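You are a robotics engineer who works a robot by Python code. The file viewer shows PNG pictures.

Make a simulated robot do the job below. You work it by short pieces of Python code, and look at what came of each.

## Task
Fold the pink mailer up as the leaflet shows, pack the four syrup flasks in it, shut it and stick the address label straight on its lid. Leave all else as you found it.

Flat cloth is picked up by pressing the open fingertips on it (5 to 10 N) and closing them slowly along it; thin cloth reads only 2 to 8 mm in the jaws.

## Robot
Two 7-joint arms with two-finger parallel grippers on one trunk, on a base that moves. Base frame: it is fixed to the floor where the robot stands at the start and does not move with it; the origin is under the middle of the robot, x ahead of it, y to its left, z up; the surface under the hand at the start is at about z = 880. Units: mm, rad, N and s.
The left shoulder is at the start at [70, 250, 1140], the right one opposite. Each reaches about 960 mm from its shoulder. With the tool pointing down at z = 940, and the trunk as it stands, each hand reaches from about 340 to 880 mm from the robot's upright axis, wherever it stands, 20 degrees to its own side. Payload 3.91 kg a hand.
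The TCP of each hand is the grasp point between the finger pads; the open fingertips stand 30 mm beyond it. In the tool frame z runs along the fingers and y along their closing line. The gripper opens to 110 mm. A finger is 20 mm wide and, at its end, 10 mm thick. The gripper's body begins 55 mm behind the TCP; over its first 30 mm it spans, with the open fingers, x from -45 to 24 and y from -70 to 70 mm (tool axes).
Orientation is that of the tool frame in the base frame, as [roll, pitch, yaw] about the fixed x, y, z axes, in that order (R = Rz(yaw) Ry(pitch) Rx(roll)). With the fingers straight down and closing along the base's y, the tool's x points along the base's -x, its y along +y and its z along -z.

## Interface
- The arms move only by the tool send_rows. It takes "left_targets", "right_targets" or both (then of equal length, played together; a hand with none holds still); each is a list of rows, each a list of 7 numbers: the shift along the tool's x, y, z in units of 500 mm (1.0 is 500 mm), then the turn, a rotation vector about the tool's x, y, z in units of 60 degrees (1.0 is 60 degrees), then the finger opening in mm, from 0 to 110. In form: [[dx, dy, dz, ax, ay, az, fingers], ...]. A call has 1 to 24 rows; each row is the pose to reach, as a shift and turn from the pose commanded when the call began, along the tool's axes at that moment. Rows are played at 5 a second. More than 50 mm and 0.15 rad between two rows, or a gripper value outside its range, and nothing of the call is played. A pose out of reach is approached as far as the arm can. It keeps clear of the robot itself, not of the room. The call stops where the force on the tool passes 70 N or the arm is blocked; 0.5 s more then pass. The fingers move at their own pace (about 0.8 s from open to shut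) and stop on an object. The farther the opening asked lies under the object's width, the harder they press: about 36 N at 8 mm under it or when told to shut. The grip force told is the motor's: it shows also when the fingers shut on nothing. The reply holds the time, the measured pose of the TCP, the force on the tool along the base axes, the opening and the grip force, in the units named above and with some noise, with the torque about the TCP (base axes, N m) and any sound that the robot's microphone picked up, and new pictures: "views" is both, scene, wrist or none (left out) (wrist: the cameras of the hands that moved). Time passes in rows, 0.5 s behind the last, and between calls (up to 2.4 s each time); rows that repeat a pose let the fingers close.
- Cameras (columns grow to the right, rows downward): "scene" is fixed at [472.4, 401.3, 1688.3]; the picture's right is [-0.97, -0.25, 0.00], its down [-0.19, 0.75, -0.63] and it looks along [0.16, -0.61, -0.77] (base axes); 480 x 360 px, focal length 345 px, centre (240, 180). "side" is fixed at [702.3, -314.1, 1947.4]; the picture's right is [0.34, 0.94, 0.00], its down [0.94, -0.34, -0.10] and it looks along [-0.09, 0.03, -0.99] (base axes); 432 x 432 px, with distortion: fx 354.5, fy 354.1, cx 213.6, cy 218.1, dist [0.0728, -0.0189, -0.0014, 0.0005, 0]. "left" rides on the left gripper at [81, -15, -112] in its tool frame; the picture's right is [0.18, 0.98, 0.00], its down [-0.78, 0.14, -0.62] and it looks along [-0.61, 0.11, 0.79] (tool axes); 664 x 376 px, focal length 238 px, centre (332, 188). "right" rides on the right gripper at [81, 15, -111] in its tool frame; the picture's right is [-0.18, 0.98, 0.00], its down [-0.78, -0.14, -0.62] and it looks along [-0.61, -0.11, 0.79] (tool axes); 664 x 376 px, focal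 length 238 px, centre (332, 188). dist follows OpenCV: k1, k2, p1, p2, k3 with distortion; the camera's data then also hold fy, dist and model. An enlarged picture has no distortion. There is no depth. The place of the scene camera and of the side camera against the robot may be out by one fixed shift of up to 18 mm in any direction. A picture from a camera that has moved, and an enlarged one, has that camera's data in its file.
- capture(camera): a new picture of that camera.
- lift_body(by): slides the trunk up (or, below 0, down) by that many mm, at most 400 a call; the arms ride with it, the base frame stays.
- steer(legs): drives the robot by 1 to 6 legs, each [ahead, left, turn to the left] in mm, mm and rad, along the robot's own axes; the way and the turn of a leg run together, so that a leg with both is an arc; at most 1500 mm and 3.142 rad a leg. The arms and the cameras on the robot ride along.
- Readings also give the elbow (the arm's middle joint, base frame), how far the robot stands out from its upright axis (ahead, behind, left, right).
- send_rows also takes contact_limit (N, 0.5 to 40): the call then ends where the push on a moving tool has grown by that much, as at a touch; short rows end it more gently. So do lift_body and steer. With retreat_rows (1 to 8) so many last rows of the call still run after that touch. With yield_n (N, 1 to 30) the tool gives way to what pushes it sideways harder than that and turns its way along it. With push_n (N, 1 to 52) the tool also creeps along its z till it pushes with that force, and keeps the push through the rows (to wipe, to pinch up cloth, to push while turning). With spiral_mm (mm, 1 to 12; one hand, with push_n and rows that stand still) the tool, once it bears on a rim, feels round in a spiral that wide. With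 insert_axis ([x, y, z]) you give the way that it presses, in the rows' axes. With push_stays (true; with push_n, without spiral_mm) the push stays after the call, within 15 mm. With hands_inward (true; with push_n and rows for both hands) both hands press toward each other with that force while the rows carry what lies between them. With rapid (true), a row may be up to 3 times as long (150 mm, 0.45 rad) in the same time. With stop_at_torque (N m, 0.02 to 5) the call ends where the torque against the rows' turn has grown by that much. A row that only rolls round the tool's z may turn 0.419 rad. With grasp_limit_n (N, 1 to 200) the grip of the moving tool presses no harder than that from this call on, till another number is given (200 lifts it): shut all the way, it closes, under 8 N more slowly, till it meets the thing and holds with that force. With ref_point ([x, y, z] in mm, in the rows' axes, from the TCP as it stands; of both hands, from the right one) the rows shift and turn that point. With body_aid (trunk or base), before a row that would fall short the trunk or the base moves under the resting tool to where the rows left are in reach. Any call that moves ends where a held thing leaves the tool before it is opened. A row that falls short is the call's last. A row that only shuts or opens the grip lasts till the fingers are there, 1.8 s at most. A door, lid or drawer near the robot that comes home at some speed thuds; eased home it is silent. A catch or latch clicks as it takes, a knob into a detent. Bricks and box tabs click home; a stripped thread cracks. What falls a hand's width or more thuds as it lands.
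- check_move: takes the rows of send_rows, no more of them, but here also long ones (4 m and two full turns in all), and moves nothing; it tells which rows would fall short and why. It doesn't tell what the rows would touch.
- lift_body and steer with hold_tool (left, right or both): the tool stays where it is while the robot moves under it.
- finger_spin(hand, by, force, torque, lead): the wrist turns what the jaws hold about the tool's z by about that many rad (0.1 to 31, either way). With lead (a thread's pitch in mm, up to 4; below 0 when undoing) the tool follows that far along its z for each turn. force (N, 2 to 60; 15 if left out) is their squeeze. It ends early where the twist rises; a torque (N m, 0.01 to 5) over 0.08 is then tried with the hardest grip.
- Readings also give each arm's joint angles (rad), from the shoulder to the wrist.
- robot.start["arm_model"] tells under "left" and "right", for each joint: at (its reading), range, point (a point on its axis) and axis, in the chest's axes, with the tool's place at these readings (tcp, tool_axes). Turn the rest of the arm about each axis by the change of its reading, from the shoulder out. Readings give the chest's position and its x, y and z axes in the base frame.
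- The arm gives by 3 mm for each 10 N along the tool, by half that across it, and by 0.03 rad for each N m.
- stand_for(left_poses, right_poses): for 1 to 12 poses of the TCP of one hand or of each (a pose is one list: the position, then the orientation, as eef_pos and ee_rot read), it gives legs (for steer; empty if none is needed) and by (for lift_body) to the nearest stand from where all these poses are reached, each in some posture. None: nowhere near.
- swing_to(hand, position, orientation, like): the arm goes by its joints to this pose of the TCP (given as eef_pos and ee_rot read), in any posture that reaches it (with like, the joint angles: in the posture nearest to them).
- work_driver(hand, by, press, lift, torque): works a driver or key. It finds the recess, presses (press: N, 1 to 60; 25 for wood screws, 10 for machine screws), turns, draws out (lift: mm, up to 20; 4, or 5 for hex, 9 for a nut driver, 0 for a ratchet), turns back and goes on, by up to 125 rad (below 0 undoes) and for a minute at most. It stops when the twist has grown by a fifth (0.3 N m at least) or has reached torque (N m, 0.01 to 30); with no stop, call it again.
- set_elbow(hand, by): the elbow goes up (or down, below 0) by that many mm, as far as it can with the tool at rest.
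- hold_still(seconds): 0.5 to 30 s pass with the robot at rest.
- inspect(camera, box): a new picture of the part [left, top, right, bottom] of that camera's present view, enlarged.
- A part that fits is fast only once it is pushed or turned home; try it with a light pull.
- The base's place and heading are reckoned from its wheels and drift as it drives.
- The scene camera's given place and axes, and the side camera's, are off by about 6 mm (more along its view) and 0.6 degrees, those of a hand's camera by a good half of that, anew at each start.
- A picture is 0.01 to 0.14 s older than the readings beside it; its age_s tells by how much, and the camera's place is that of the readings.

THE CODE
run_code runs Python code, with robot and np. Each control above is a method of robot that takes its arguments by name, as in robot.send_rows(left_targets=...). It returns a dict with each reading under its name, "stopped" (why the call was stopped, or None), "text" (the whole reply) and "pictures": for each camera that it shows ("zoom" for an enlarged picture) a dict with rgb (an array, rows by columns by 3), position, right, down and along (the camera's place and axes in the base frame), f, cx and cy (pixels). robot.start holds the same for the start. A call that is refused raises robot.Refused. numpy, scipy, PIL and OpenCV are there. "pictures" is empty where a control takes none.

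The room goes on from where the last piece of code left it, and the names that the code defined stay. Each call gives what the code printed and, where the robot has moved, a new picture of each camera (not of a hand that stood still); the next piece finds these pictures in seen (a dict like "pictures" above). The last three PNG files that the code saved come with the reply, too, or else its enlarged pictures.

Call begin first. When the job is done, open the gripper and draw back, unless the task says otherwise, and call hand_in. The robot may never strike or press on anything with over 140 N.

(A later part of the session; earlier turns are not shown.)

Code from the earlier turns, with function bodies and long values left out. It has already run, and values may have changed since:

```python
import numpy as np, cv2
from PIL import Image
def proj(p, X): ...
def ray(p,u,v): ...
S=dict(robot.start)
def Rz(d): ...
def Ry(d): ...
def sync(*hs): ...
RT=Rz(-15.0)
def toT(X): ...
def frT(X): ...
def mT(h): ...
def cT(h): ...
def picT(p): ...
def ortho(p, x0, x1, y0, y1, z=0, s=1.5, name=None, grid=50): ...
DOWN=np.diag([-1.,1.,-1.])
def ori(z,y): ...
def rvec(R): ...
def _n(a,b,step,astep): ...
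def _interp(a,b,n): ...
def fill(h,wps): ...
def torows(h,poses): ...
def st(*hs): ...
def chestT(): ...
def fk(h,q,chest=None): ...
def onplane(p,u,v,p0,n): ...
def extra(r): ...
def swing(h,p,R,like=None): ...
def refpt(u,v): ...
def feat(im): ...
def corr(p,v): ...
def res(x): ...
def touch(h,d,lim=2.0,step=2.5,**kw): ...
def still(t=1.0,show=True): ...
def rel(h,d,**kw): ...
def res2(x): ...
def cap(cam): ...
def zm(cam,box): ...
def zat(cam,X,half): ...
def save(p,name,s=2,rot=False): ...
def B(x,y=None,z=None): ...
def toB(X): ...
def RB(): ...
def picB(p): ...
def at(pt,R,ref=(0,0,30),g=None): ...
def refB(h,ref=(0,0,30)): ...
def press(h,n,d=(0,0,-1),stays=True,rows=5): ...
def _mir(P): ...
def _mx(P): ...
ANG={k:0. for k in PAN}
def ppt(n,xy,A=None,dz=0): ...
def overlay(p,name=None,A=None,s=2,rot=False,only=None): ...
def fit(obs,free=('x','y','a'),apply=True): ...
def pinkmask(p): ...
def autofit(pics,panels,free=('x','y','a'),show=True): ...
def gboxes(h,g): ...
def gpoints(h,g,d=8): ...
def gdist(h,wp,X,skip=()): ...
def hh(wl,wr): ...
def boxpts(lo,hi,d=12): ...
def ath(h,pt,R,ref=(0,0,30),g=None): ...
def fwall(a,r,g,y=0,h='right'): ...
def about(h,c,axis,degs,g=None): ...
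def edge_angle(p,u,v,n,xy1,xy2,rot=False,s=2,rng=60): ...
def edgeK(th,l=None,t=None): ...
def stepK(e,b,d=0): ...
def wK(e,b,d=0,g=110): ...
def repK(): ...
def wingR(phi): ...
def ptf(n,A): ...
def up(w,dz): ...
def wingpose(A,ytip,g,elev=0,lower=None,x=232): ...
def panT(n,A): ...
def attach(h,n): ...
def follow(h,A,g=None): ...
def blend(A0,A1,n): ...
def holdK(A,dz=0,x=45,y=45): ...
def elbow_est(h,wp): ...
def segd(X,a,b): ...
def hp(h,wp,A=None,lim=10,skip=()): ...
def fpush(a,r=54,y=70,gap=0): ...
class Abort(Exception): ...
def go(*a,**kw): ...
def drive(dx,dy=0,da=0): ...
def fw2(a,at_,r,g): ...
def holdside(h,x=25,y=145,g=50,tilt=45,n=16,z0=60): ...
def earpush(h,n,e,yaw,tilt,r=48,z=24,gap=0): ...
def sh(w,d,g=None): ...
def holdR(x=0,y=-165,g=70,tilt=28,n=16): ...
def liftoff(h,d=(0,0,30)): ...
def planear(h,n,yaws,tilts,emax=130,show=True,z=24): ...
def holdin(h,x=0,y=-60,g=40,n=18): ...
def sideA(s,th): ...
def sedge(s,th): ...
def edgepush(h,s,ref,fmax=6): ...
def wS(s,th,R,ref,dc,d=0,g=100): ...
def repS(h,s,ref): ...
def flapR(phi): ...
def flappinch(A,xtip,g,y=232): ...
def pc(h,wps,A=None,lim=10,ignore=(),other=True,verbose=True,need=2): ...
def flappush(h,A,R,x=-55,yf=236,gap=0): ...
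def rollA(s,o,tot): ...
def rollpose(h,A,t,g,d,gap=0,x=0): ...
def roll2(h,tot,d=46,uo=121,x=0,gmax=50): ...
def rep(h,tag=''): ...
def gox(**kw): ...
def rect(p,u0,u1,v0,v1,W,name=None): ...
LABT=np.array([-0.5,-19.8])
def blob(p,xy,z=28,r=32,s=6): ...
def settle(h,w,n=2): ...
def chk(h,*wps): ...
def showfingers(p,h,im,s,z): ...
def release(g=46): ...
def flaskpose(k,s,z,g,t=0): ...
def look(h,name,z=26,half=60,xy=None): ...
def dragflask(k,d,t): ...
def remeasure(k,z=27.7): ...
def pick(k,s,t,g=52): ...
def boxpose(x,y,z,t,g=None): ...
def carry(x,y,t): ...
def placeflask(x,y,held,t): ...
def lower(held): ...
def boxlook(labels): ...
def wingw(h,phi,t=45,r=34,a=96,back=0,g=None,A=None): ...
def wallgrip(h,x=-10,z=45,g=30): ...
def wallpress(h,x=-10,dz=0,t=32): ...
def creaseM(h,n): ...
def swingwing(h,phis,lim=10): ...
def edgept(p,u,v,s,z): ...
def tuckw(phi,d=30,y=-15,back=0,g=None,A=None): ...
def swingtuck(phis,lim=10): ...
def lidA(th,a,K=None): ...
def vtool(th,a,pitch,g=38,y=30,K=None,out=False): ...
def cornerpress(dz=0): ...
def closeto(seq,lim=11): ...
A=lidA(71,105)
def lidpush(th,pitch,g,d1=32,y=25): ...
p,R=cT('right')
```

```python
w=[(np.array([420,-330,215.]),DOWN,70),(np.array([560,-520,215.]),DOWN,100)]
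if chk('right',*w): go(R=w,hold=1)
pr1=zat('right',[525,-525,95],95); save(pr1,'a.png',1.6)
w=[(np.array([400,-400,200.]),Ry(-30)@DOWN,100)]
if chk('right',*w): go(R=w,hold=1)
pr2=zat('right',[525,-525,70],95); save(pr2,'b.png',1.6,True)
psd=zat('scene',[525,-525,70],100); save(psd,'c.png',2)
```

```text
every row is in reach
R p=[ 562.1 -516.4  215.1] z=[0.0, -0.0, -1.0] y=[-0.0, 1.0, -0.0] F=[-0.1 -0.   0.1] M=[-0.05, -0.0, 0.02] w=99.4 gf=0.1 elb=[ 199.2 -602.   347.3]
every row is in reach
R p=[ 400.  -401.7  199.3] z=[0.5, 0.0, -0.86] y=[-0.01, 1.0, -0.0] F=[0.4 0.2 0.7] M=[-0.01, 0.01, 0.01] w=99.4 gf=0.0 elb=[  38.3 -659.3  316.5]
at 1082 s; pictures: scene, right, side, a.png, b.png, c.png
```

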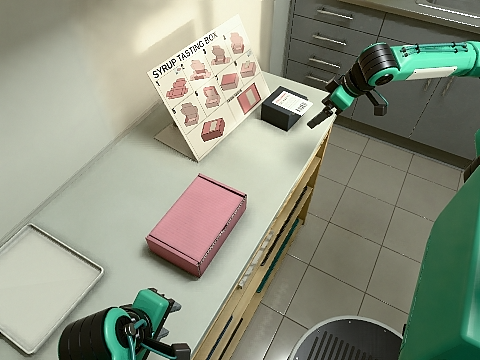

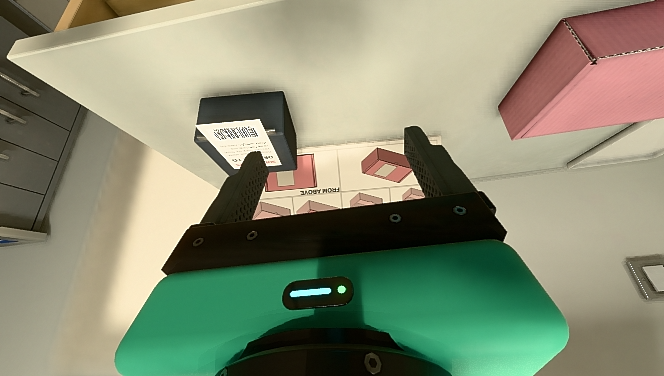

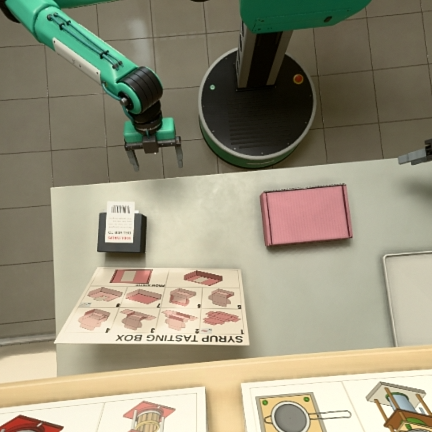

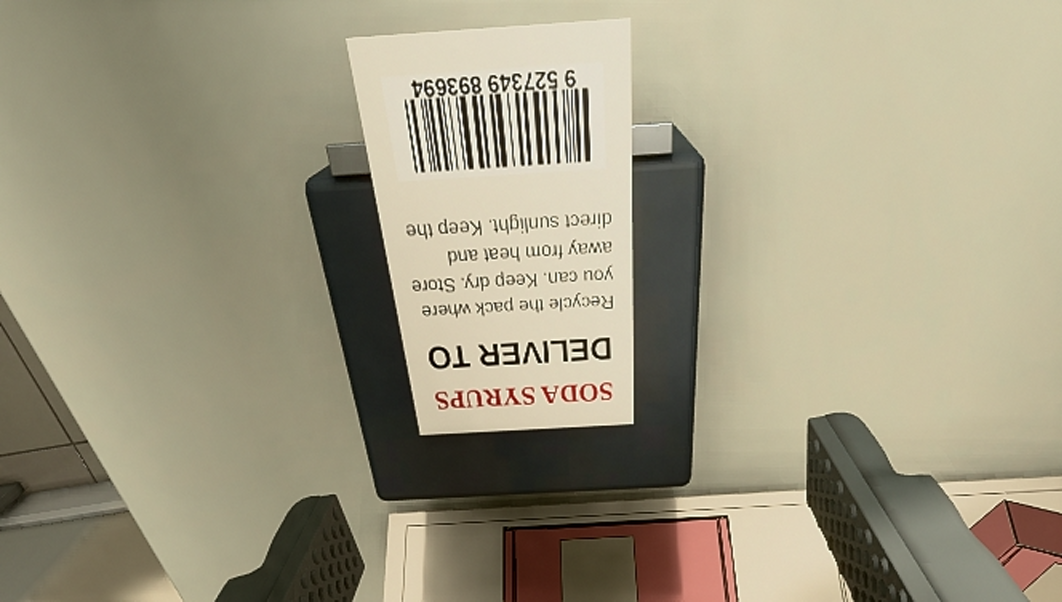

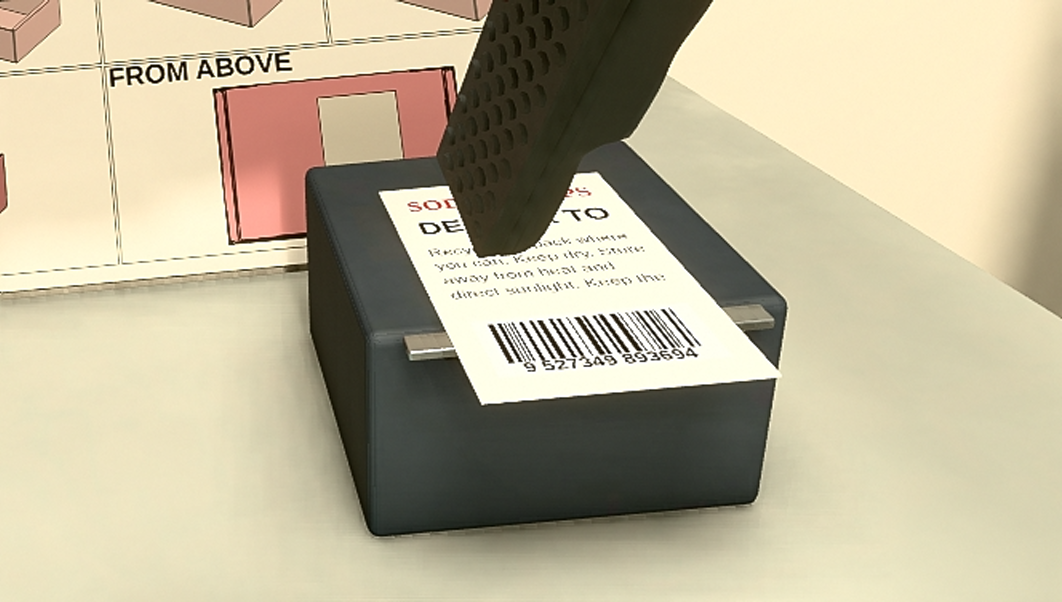

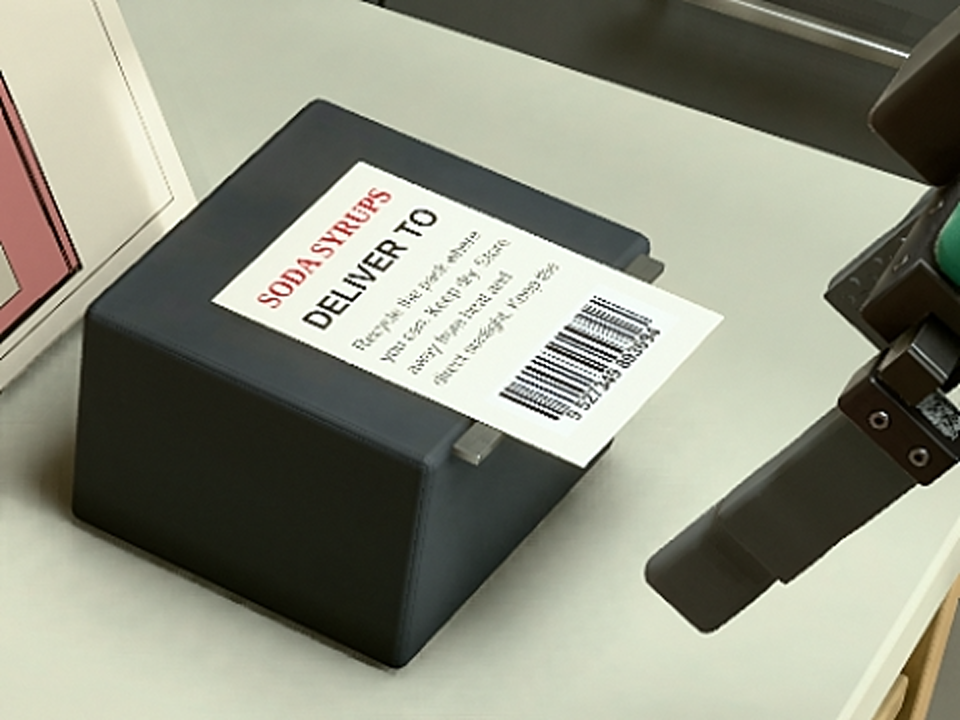

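```python
def R_(p,u,v,s,rot=False):
    H,W=p['rgb'].shape[:2]; u/=s; v/=s
    if rot: u,v=W-u,H-v
    return ray(p,u,v)
def meet(rays):
    rays=[(o,d/np.linalg.norm(d)) for o,d in rays]
    X=np.linalg.solve(sum(np.eye(3)-np.outer(d,d) for o,d in rays),sum((np.eye(3)-np.outer(d,d))@o for o,d in rays))
    return X,[round(float(np.linalg.norm(np.cross(X-o,d))),1) for o,d in rays]
OBS={'NL':((631,18),(481,404),(584,467)),'NR':((346,38),(782,376),(724,316)),'FL':((633,423),(378,191),(212,301)),'FR':((419,435),(598,172),(360,162)),'barL':((672,122),(409,348),(478,456)),'barR':((327,144),(773,317),(664,265))}
LC={}
for k,(a,b,c) in OBS.items():
    r1,r2,r3=R_(pr1,*a,1.6),R_(pr2,*b,1.6,True),R_(psd,*c,2)
    X,e=meet([r1,r2]); Y,e2=meet([r1,r2,r3]); LC[k]=X; print(k,X.round(1),e,Y.round(1),e2)
print('width',np.linalg.norm(LC['NL']-LC['NR']),np.linalg.norm(LC['FL']-LC['FR']),'length',np.linalg.norm(LC['NL']-LC['FL']),np.linalg.norm(LC['NR']-LC['FR']))
d=(LC['FL']+LC['FR']-LC['NL']-LC['NR'])/2; print('yaw',np.degrees(np.arctan2(d[1],d[0])),'slope',np.degrees(np.arcsin(d[2]/np.linalg.norm(d))))
print(meet([R_(pr2,372,536,1.6,True),R_(psd,402,668,2)]))
```

```text
NL [ 479.  -489.5   75.8] [0.0, 0.0] [ 479.9 -489.8   76.9] [0.9, 1.5, 2.2]
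NR [ 470.6 -564.9   75.9] [0.4, 0.4] [ 471.5 -565.    77. ] [1.2, 1.5, 2.3]
FL [ 592.3 -502.6   76.1] [0.1, 0.1] [ 593.5 -503.    76.5] [1.3, 0.9, 2.1]
FR [ 584.4 -578.8   75.4] [0.2, 0.2] [ 585.5 -579.3   75.6] [1.2, 0.8, 1.9]
barL [ 504.3 -480.7   76.5] [0.3, 0.3] [ 505.5 -480.9   76.8] [1.4, 0.9, 2.1]
barR [ 493.  -578.6   76.1] [0.4, 0.4] [ 494.2 -578.9   76.4] [1.4, 0.9, 2.0]
width 75.85761929917204 76.60671109595448 length 114.0148869548715 114.66461772431556
yaw -6.78742698536816 slope -0.0501742176831227
(array([ 516.3, -474.1,    2.9]), [1.6, 1.6])
at 1082 s; pictures: none, as the robot has not moved
```

```python
LN=(LC['NL']+LC['NR'])/2; LN[2]=75.9; LYAW=-6.8
def horiz(yaw,pitch=0): return Rz(yaw)@Ry(-90+pitch)@Rz(90)@DOWN
def labw(over,g=None,dz=0):
    R=horiz(LYAW); return (LN+R[:,2]*(over-30)+[0,0,dz],R,g)
w=[(np.array([400,-480,200.]),Ry(-45)@Rz(90)@DOWN,30),labw(-40,30,70),labw(-25,30)]
if chk('right',*w,labw(16)):
    go(R=w,hold=1); print(settle('right',w[-1]),S['right_joint angles'],mT('right')[1].round(3))
pz=zat('right',LN+[10,0,0],50)
im=cv2.resize(pz['rgb'],None,fx=1.6,fy=1.6)
for k in('NL','NR','FL','FR','barL','barR'):
    u=proj(pz,LC[k])*1.6; cv2.circle(im,(int(u[0]),int(u[1])),4,(0,0,255),1)
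Image.fromarray(im).save('a.png')
save(zat('scene',LN,80),'b.png',2)
```

```text
every row is in reach
R p=[ 423.  -521.1   75.4] z=[0.99, -0.12, 0.0] y=[0.0, -0.0, -1.0] F=[ 0.3 -0.1  0. ] M=[-0.03, 0.02, 0.0] w=29.7 gf=0.1 elb=[ -36.6 -656.1  275. ]
[ 0.2 -0.4 -0.3] [1.85, 1.723, -2.539, 2.154, -1.012, -0.853, 0.744] [[-0.1 -0.   1. ]
 [-1.  -0.  -0.1]
 [ 0.  -1.  -0. ]]
at 1090 s; pictures: scene, right, side, a.png, b.png
```

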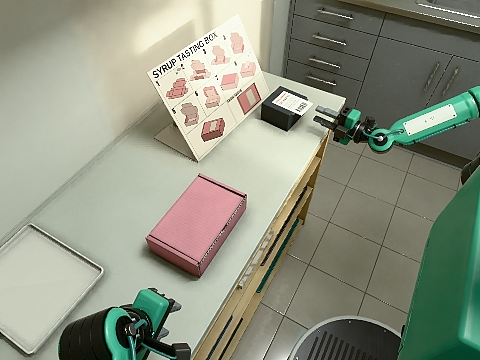

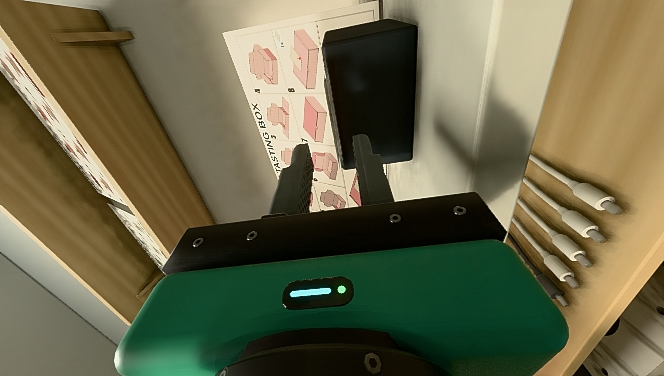

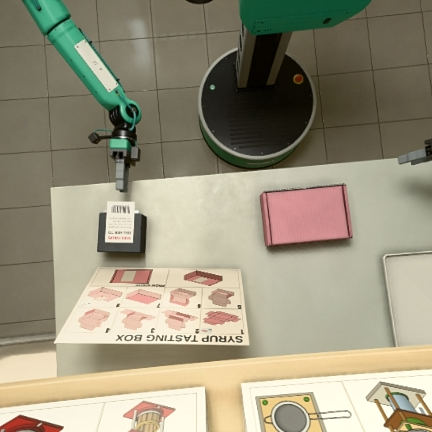

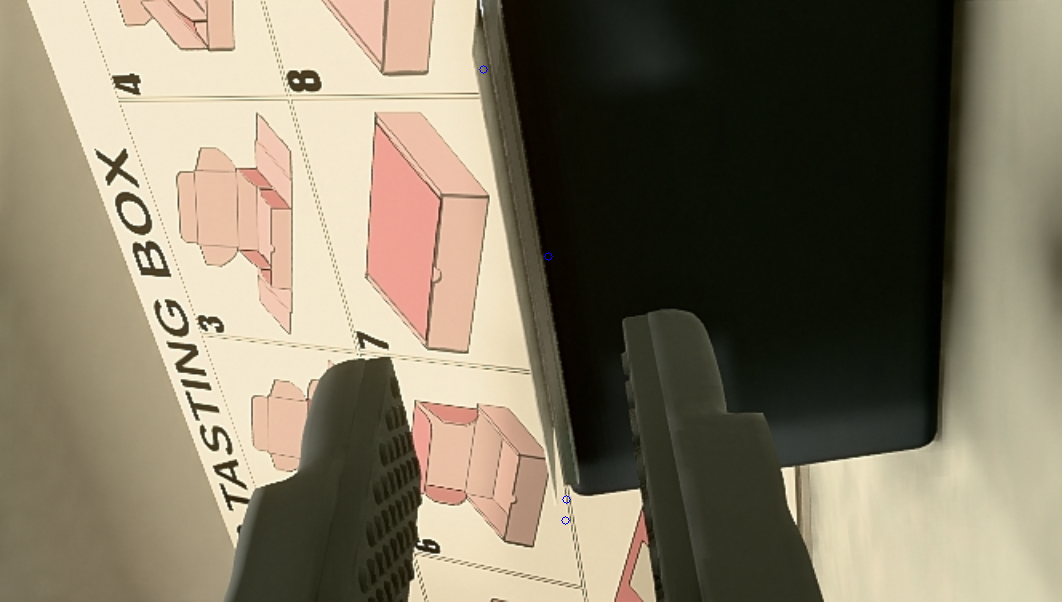

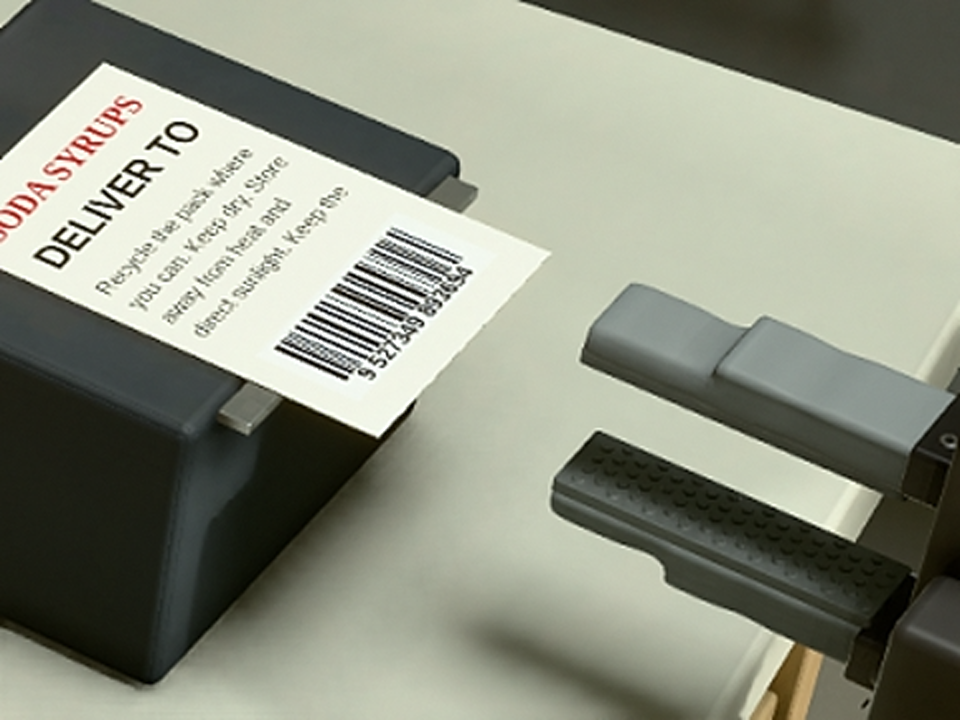

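```python
LN[2]=77.5
w=labw(15.5,30); go(R=labw(-10,30),quiet=True,step=8); r=go(R=w,step=4,contact_limit=2.5,quiet=True); print(settle('right',w)); st('right')
pm,Rm=mT('right')
pz=zat('right',pm+Rm[:,2]*25,32); im=cv2.resize(pz['rgb'],None,fx=1.6,fy=1.6)
for yy in(-15,0,15):
  for xx in(-10,10):
    u=proj(pz,pm+Rm@[xx,yy,30])*1.6; cv2.circle(im,(int(u[0]),int(u[1])),4,(0,0,255),1)
for a,b in(([38,0,14.5],[-38,0,14.5]),([38,0,14.5],[38,0,40])):
    for t in np.linspace(0,1,20):
        u=proj(pz,pm+Rm@(np.array(a)*(1-t)+np.array(b)*t))*1.6; cv2.circle(im,(int(u[0]),int(u[1])),1,(255,0,0),-1)
Image.fromarray(im).save('a.png')
save(zat('side',LN+[30,0,0],80),'b.png',2)
```

```text
[-0.1  2.7 -0.9]
R p=[ 460.3 -522.8   76.6] z=[0.99, -0.12, -0.0] y=[-0.0, -0.0, -1.0] F=[-0.5 -0.6 -0.3] M=[0.01, -0.02, 0.02] w=29.7 gf=0.0 elb=[  10.5 -657.9  289.6]
at 1094 s; pictures: scene, right, side, a.png, b.png
```

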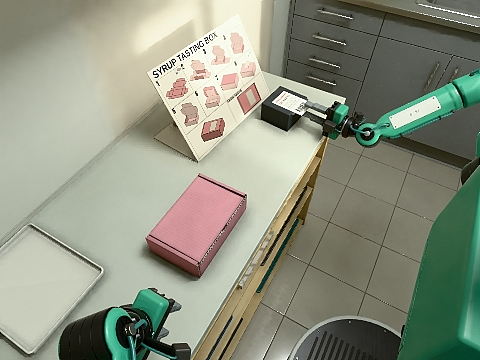

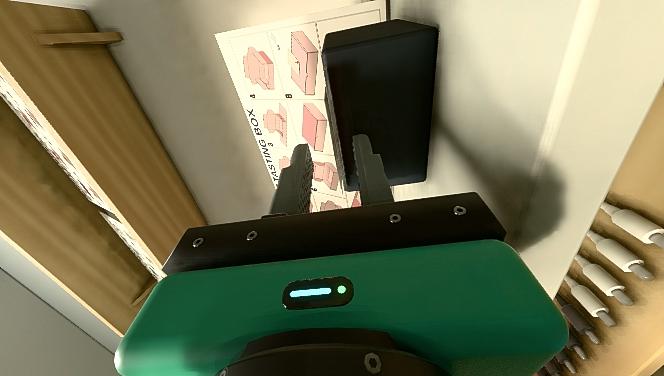

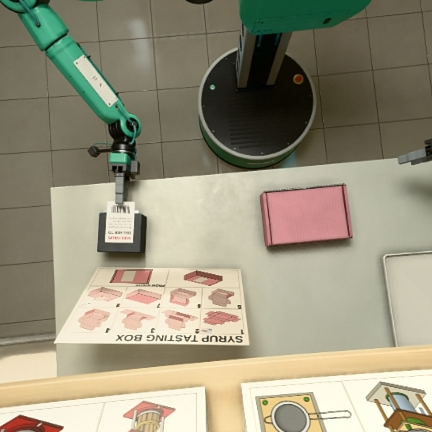

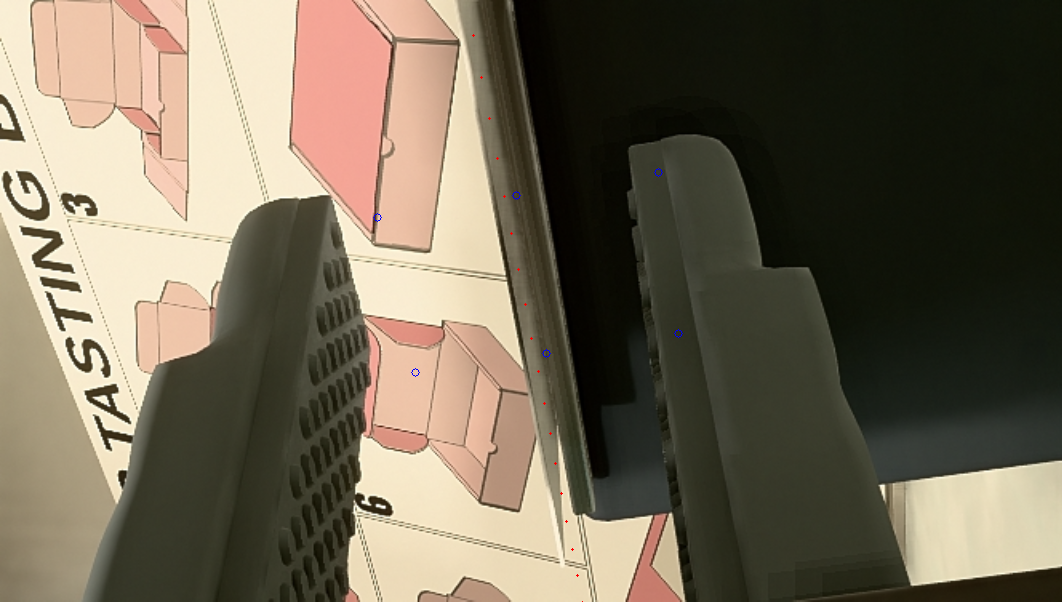

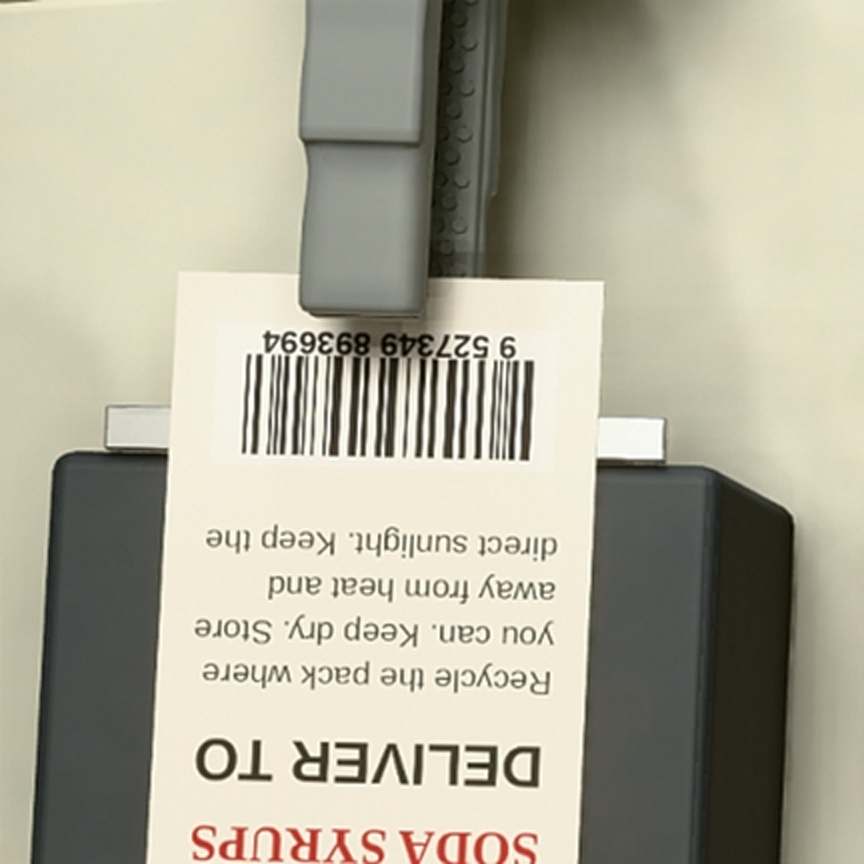

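```python
LN[2]=74.0
w=labw(16.5,12); go(R=(w[0],w[1],30),quiet=True,step=3,hold=1,resync=0); print(settle('right',w,3))
gox(R=(None,None,11),hold=3,quiet=True,resync=0); st('right')
pm,Rm=mT('right')
save(zat('right',pm+Rm[:,2]*22,24),'a.png',1.6)
save(zat('scene',LN+[10,0,0],45),'b.png',2)
```

```text
[-0.4 -0.7  0.5]
R p=[ 460.6 -526.3   74.3] z=[0.99, -0.12, -0.0] y=[-0.0, -0.0, -1.0] F=[ 0.  -0.1  0.8] M=[-0.01, -0.02, 0.01] w=10.6 gf=0.1 elb=[   9.8 -660.   287.3]
at 1098 s; pictures: scene, right, side, a.png, b.png
```

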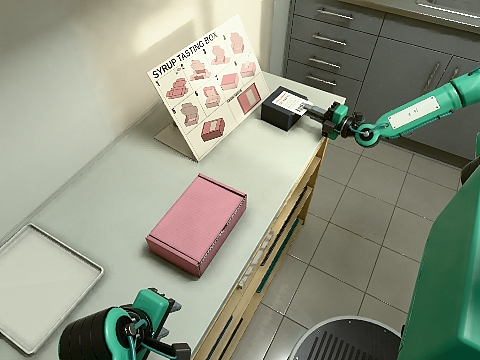

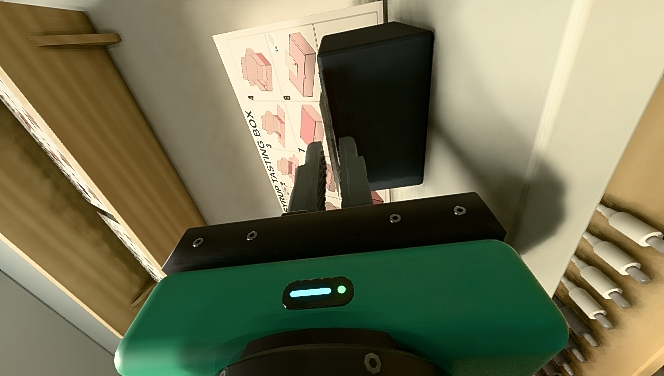

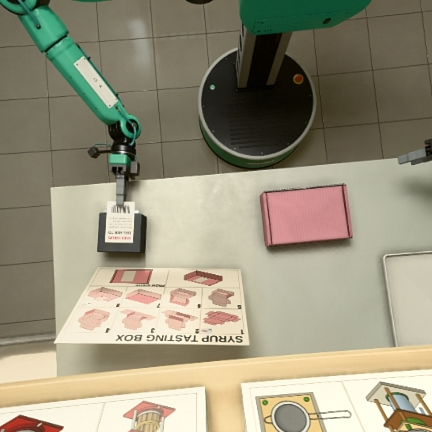

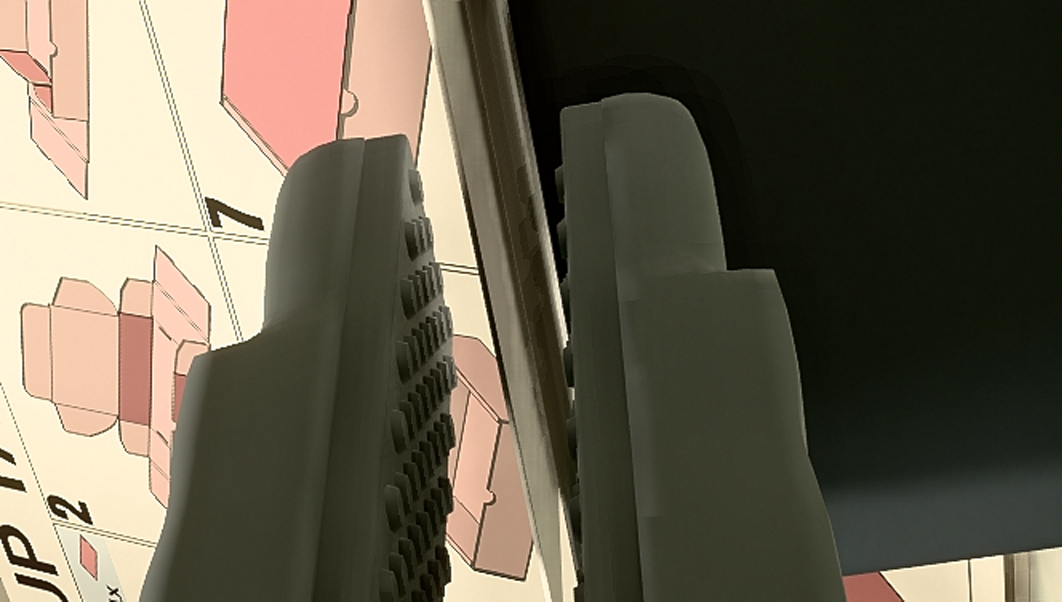

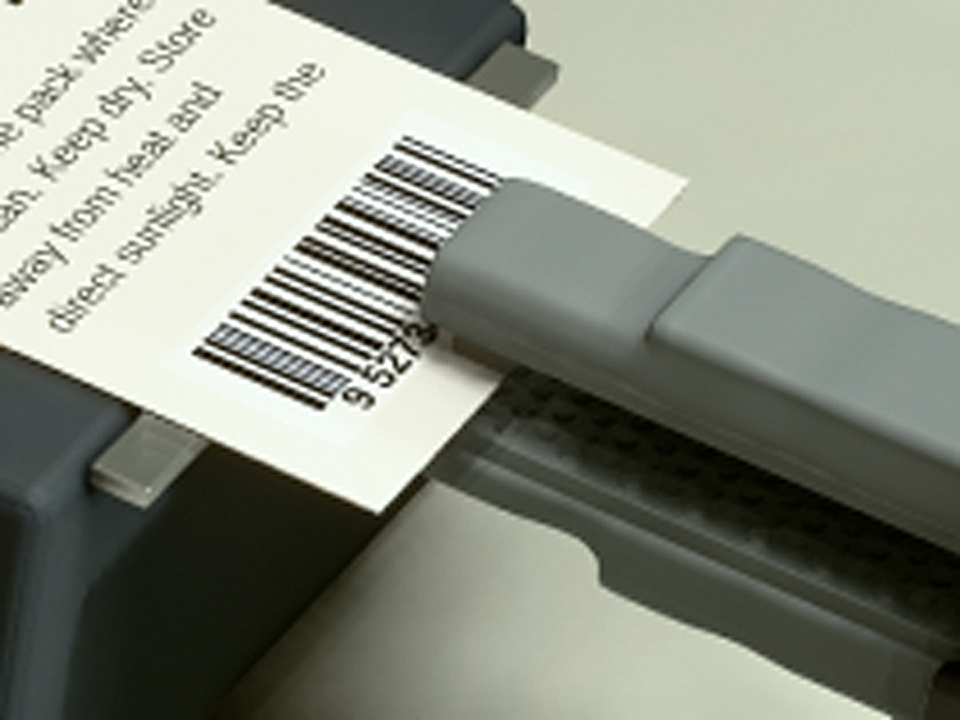

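```python
rel('right',horiz(LYAW)[:,2]*1.5+[0,0,0.5],quiet=True,resync=0,hold=1)
gox(R=(None,None,0),hold=4,quiet=True,resync=0); st('right')
GRASP=mT('right')
for k in range(3):
    p,R=cT('right'); gox(R=(p+[0,0,2]-R[:,2]*1,R),quiet=True,resync=0,hold=2); print((mT('right')[0]-GRASP[0]).round(1),(RT.T@np.array(S['right_ft_force'])).round(1),S['right_moment'],S['right_grip_width'])
    if np.linalg.norm(S['right_ft_force'])>5: break
save(zat('right',LN+[30,0,0],60),'a.png',1.6)
save(zat('scene',LN+[45,0,0],80),'b.png',2)
```

```text
R p=[ 462.2 -525.    75.8] z=[0.99, -0.12, 0.0] y=[0.0, 0.0, -1.0] F=[ 0.5 -0.7  2.1] M=[-0.09, -0.0, 0.0] w=0.0 gf=33.4 elb=[  11.6 -657.7  291.6]
[-2.3 -0.3  1. ] [ 0.1 -0.1 -0.9] [-0.01, 0.0, -0.01] 0.0
[-3.8 -0.6  2.3] [-0.6  0.   0. ] [-0.04, 0.01, 0.0] 0.0
[-2.1  0.4  4.8] [-0.4 -0.   0.3] [0.01, 0.02, 0.03] 0.0
at 1102 s; pictures: scene, right, side, a.png, b.png
```

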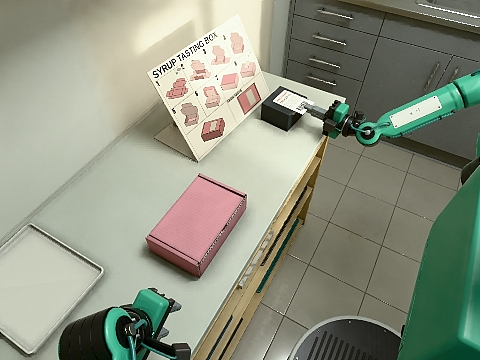

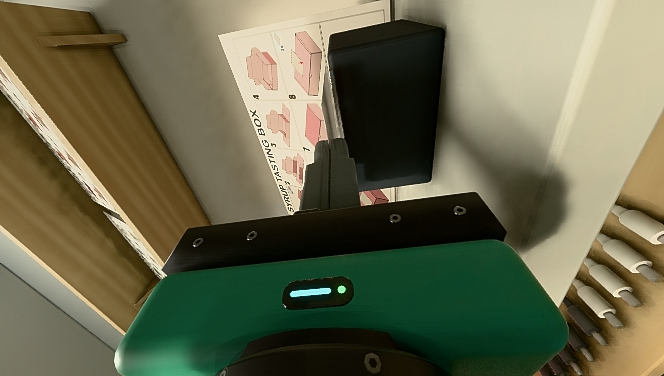

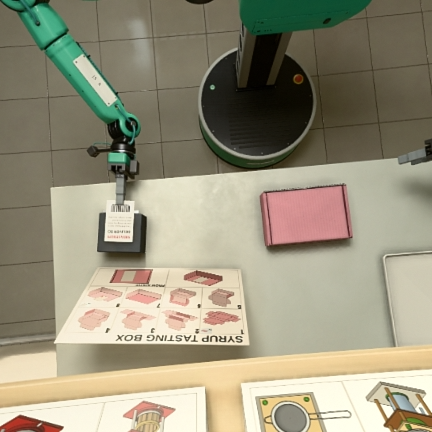

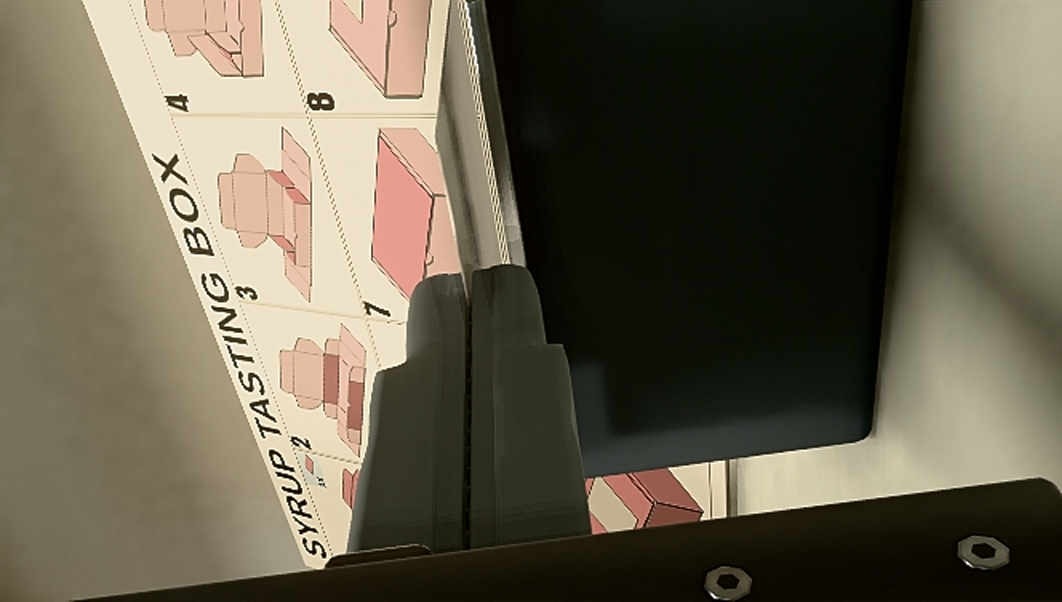

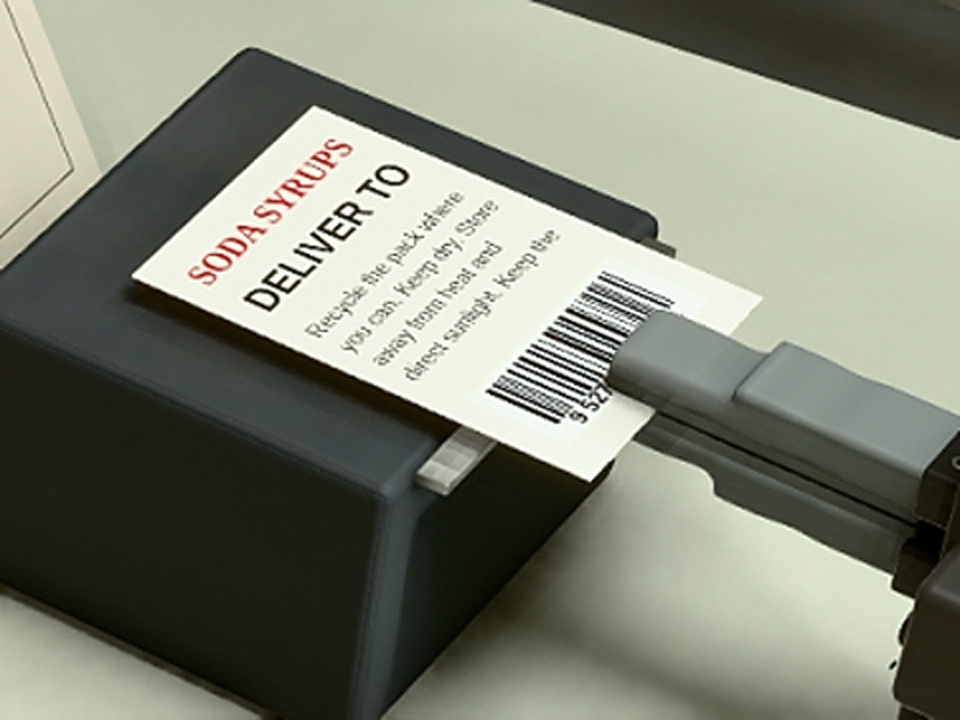

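```python
p,R=cT('right')
LREF=np.array([0,0,30-15.5+57.])   # label centre, tool frame (to be measured)
def labpose(dz,pitch=0,g=None):
    R=horiz(0,pitch); return ath('right',[LABT[0],LABT[1],70+dz],R,LREF,g)
w=[(p+[-10,0,70],R),(np.array([450,-300,150.]),horiz(0)),labpose(70),labpose(32)]
print([hp('right',(q[0],q[1],0),lim=20) for q in w])
if not chk('right',*w,labpose(9,9)): raise Abort('reach')
go(R=w,step=20,hold=1); print(settle('right',w[-1]),S['right_joint angles'])
wl=[ath('left',[20,200,180],DOWN,(0,0,30),70),ath('left',[95,-20,170],DOWN,(0,0,30),100)]
pc('left',wl)
if chk('left',*wl): go(L=wl,hold=1)
pl=cap('left'); save(pl,'a.png',2)
```

```text
[{}, {}, {}, {'F': (18.3, 'F+'), 'lid': (18.3, 'F+'), 'tuck': (18.3, 'F+')}]
every row is in reach
R p=[490.7 -30.7 105. ] z=[1.0, 0.0, -0.0] y=[-0.0, -0.01, -1.0] F=[-0.2 -1.   0.8] M=[0.02, -0.03, 0.02] w=0.0 gf=33.5 elb=[ 368.4 -376.3  206. ]
[0.2 0.4 0.4] [1.33, 0.361, -1.927, 2.093, -0.363, -1.82, 0.258]
path left {}
every row is in reach
L p=[653.8 -31.4 201. ] z=[-0.0, -0.0, -1.0] y=[0.0, 1.0, -0.0] F=[ 0.9  0.2 -0.1] M=[0.02, -0.01, 0.01] w=99.9 gf=0.1 elb=[393.6 236.6 375.7]
at 1115 s; pictures: scene, right, left, side, a.png
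```

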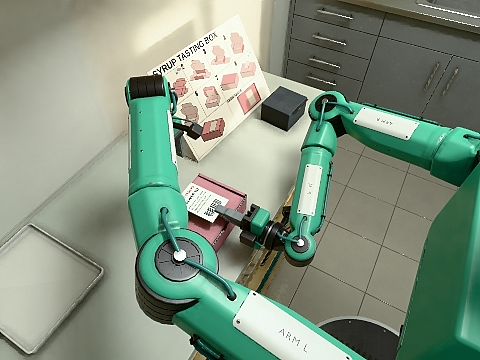

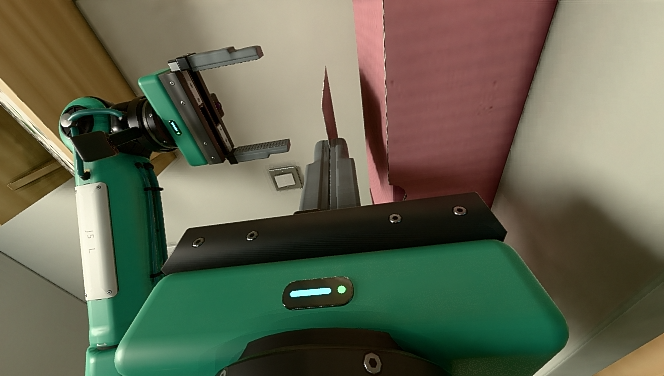

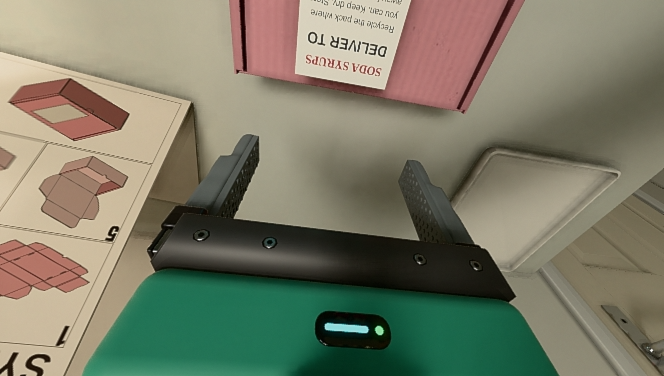

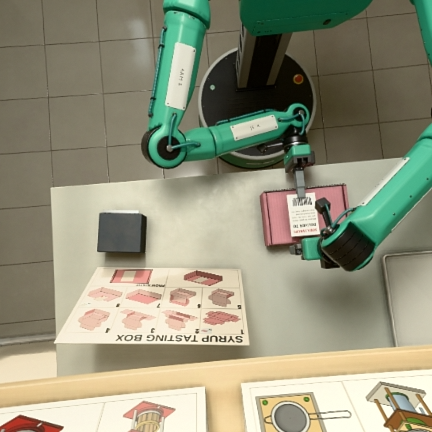

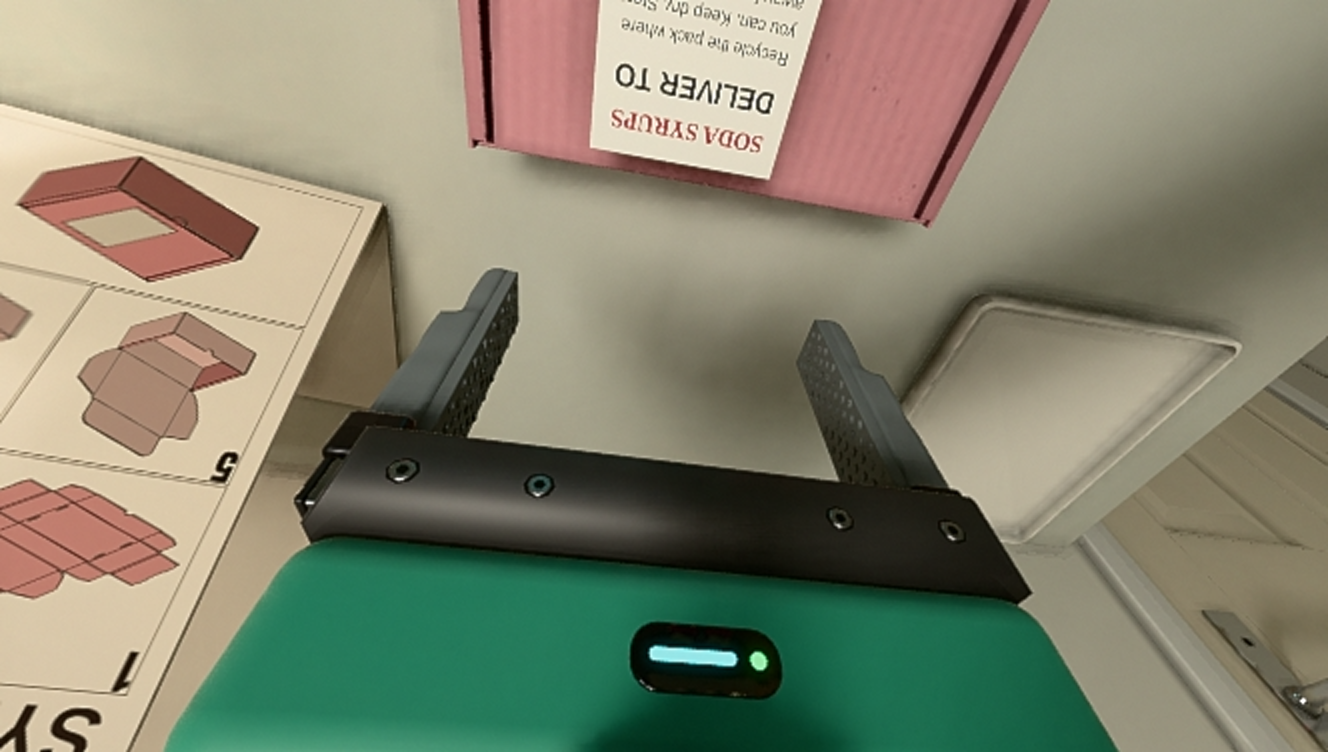

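```python
wl=[ath('left',[15,-10,175],DOWN,(0,0,30),100)]
pc('left',wl); go(L=wl,hold=2,quiet=True)
pL=zat('left',B([0,0,80]),120); save(pL,'a.png',2)
pS=zat('side',B([0,0,80]),135); save(pS,'b.png',2)
pC=zat('scene',B([0,-20,85]),110); save(pC,'c.png',2)
```

```text
path left {}
at 1116 s; pictures: scene, left, side, a.png, b.png, c.png
```

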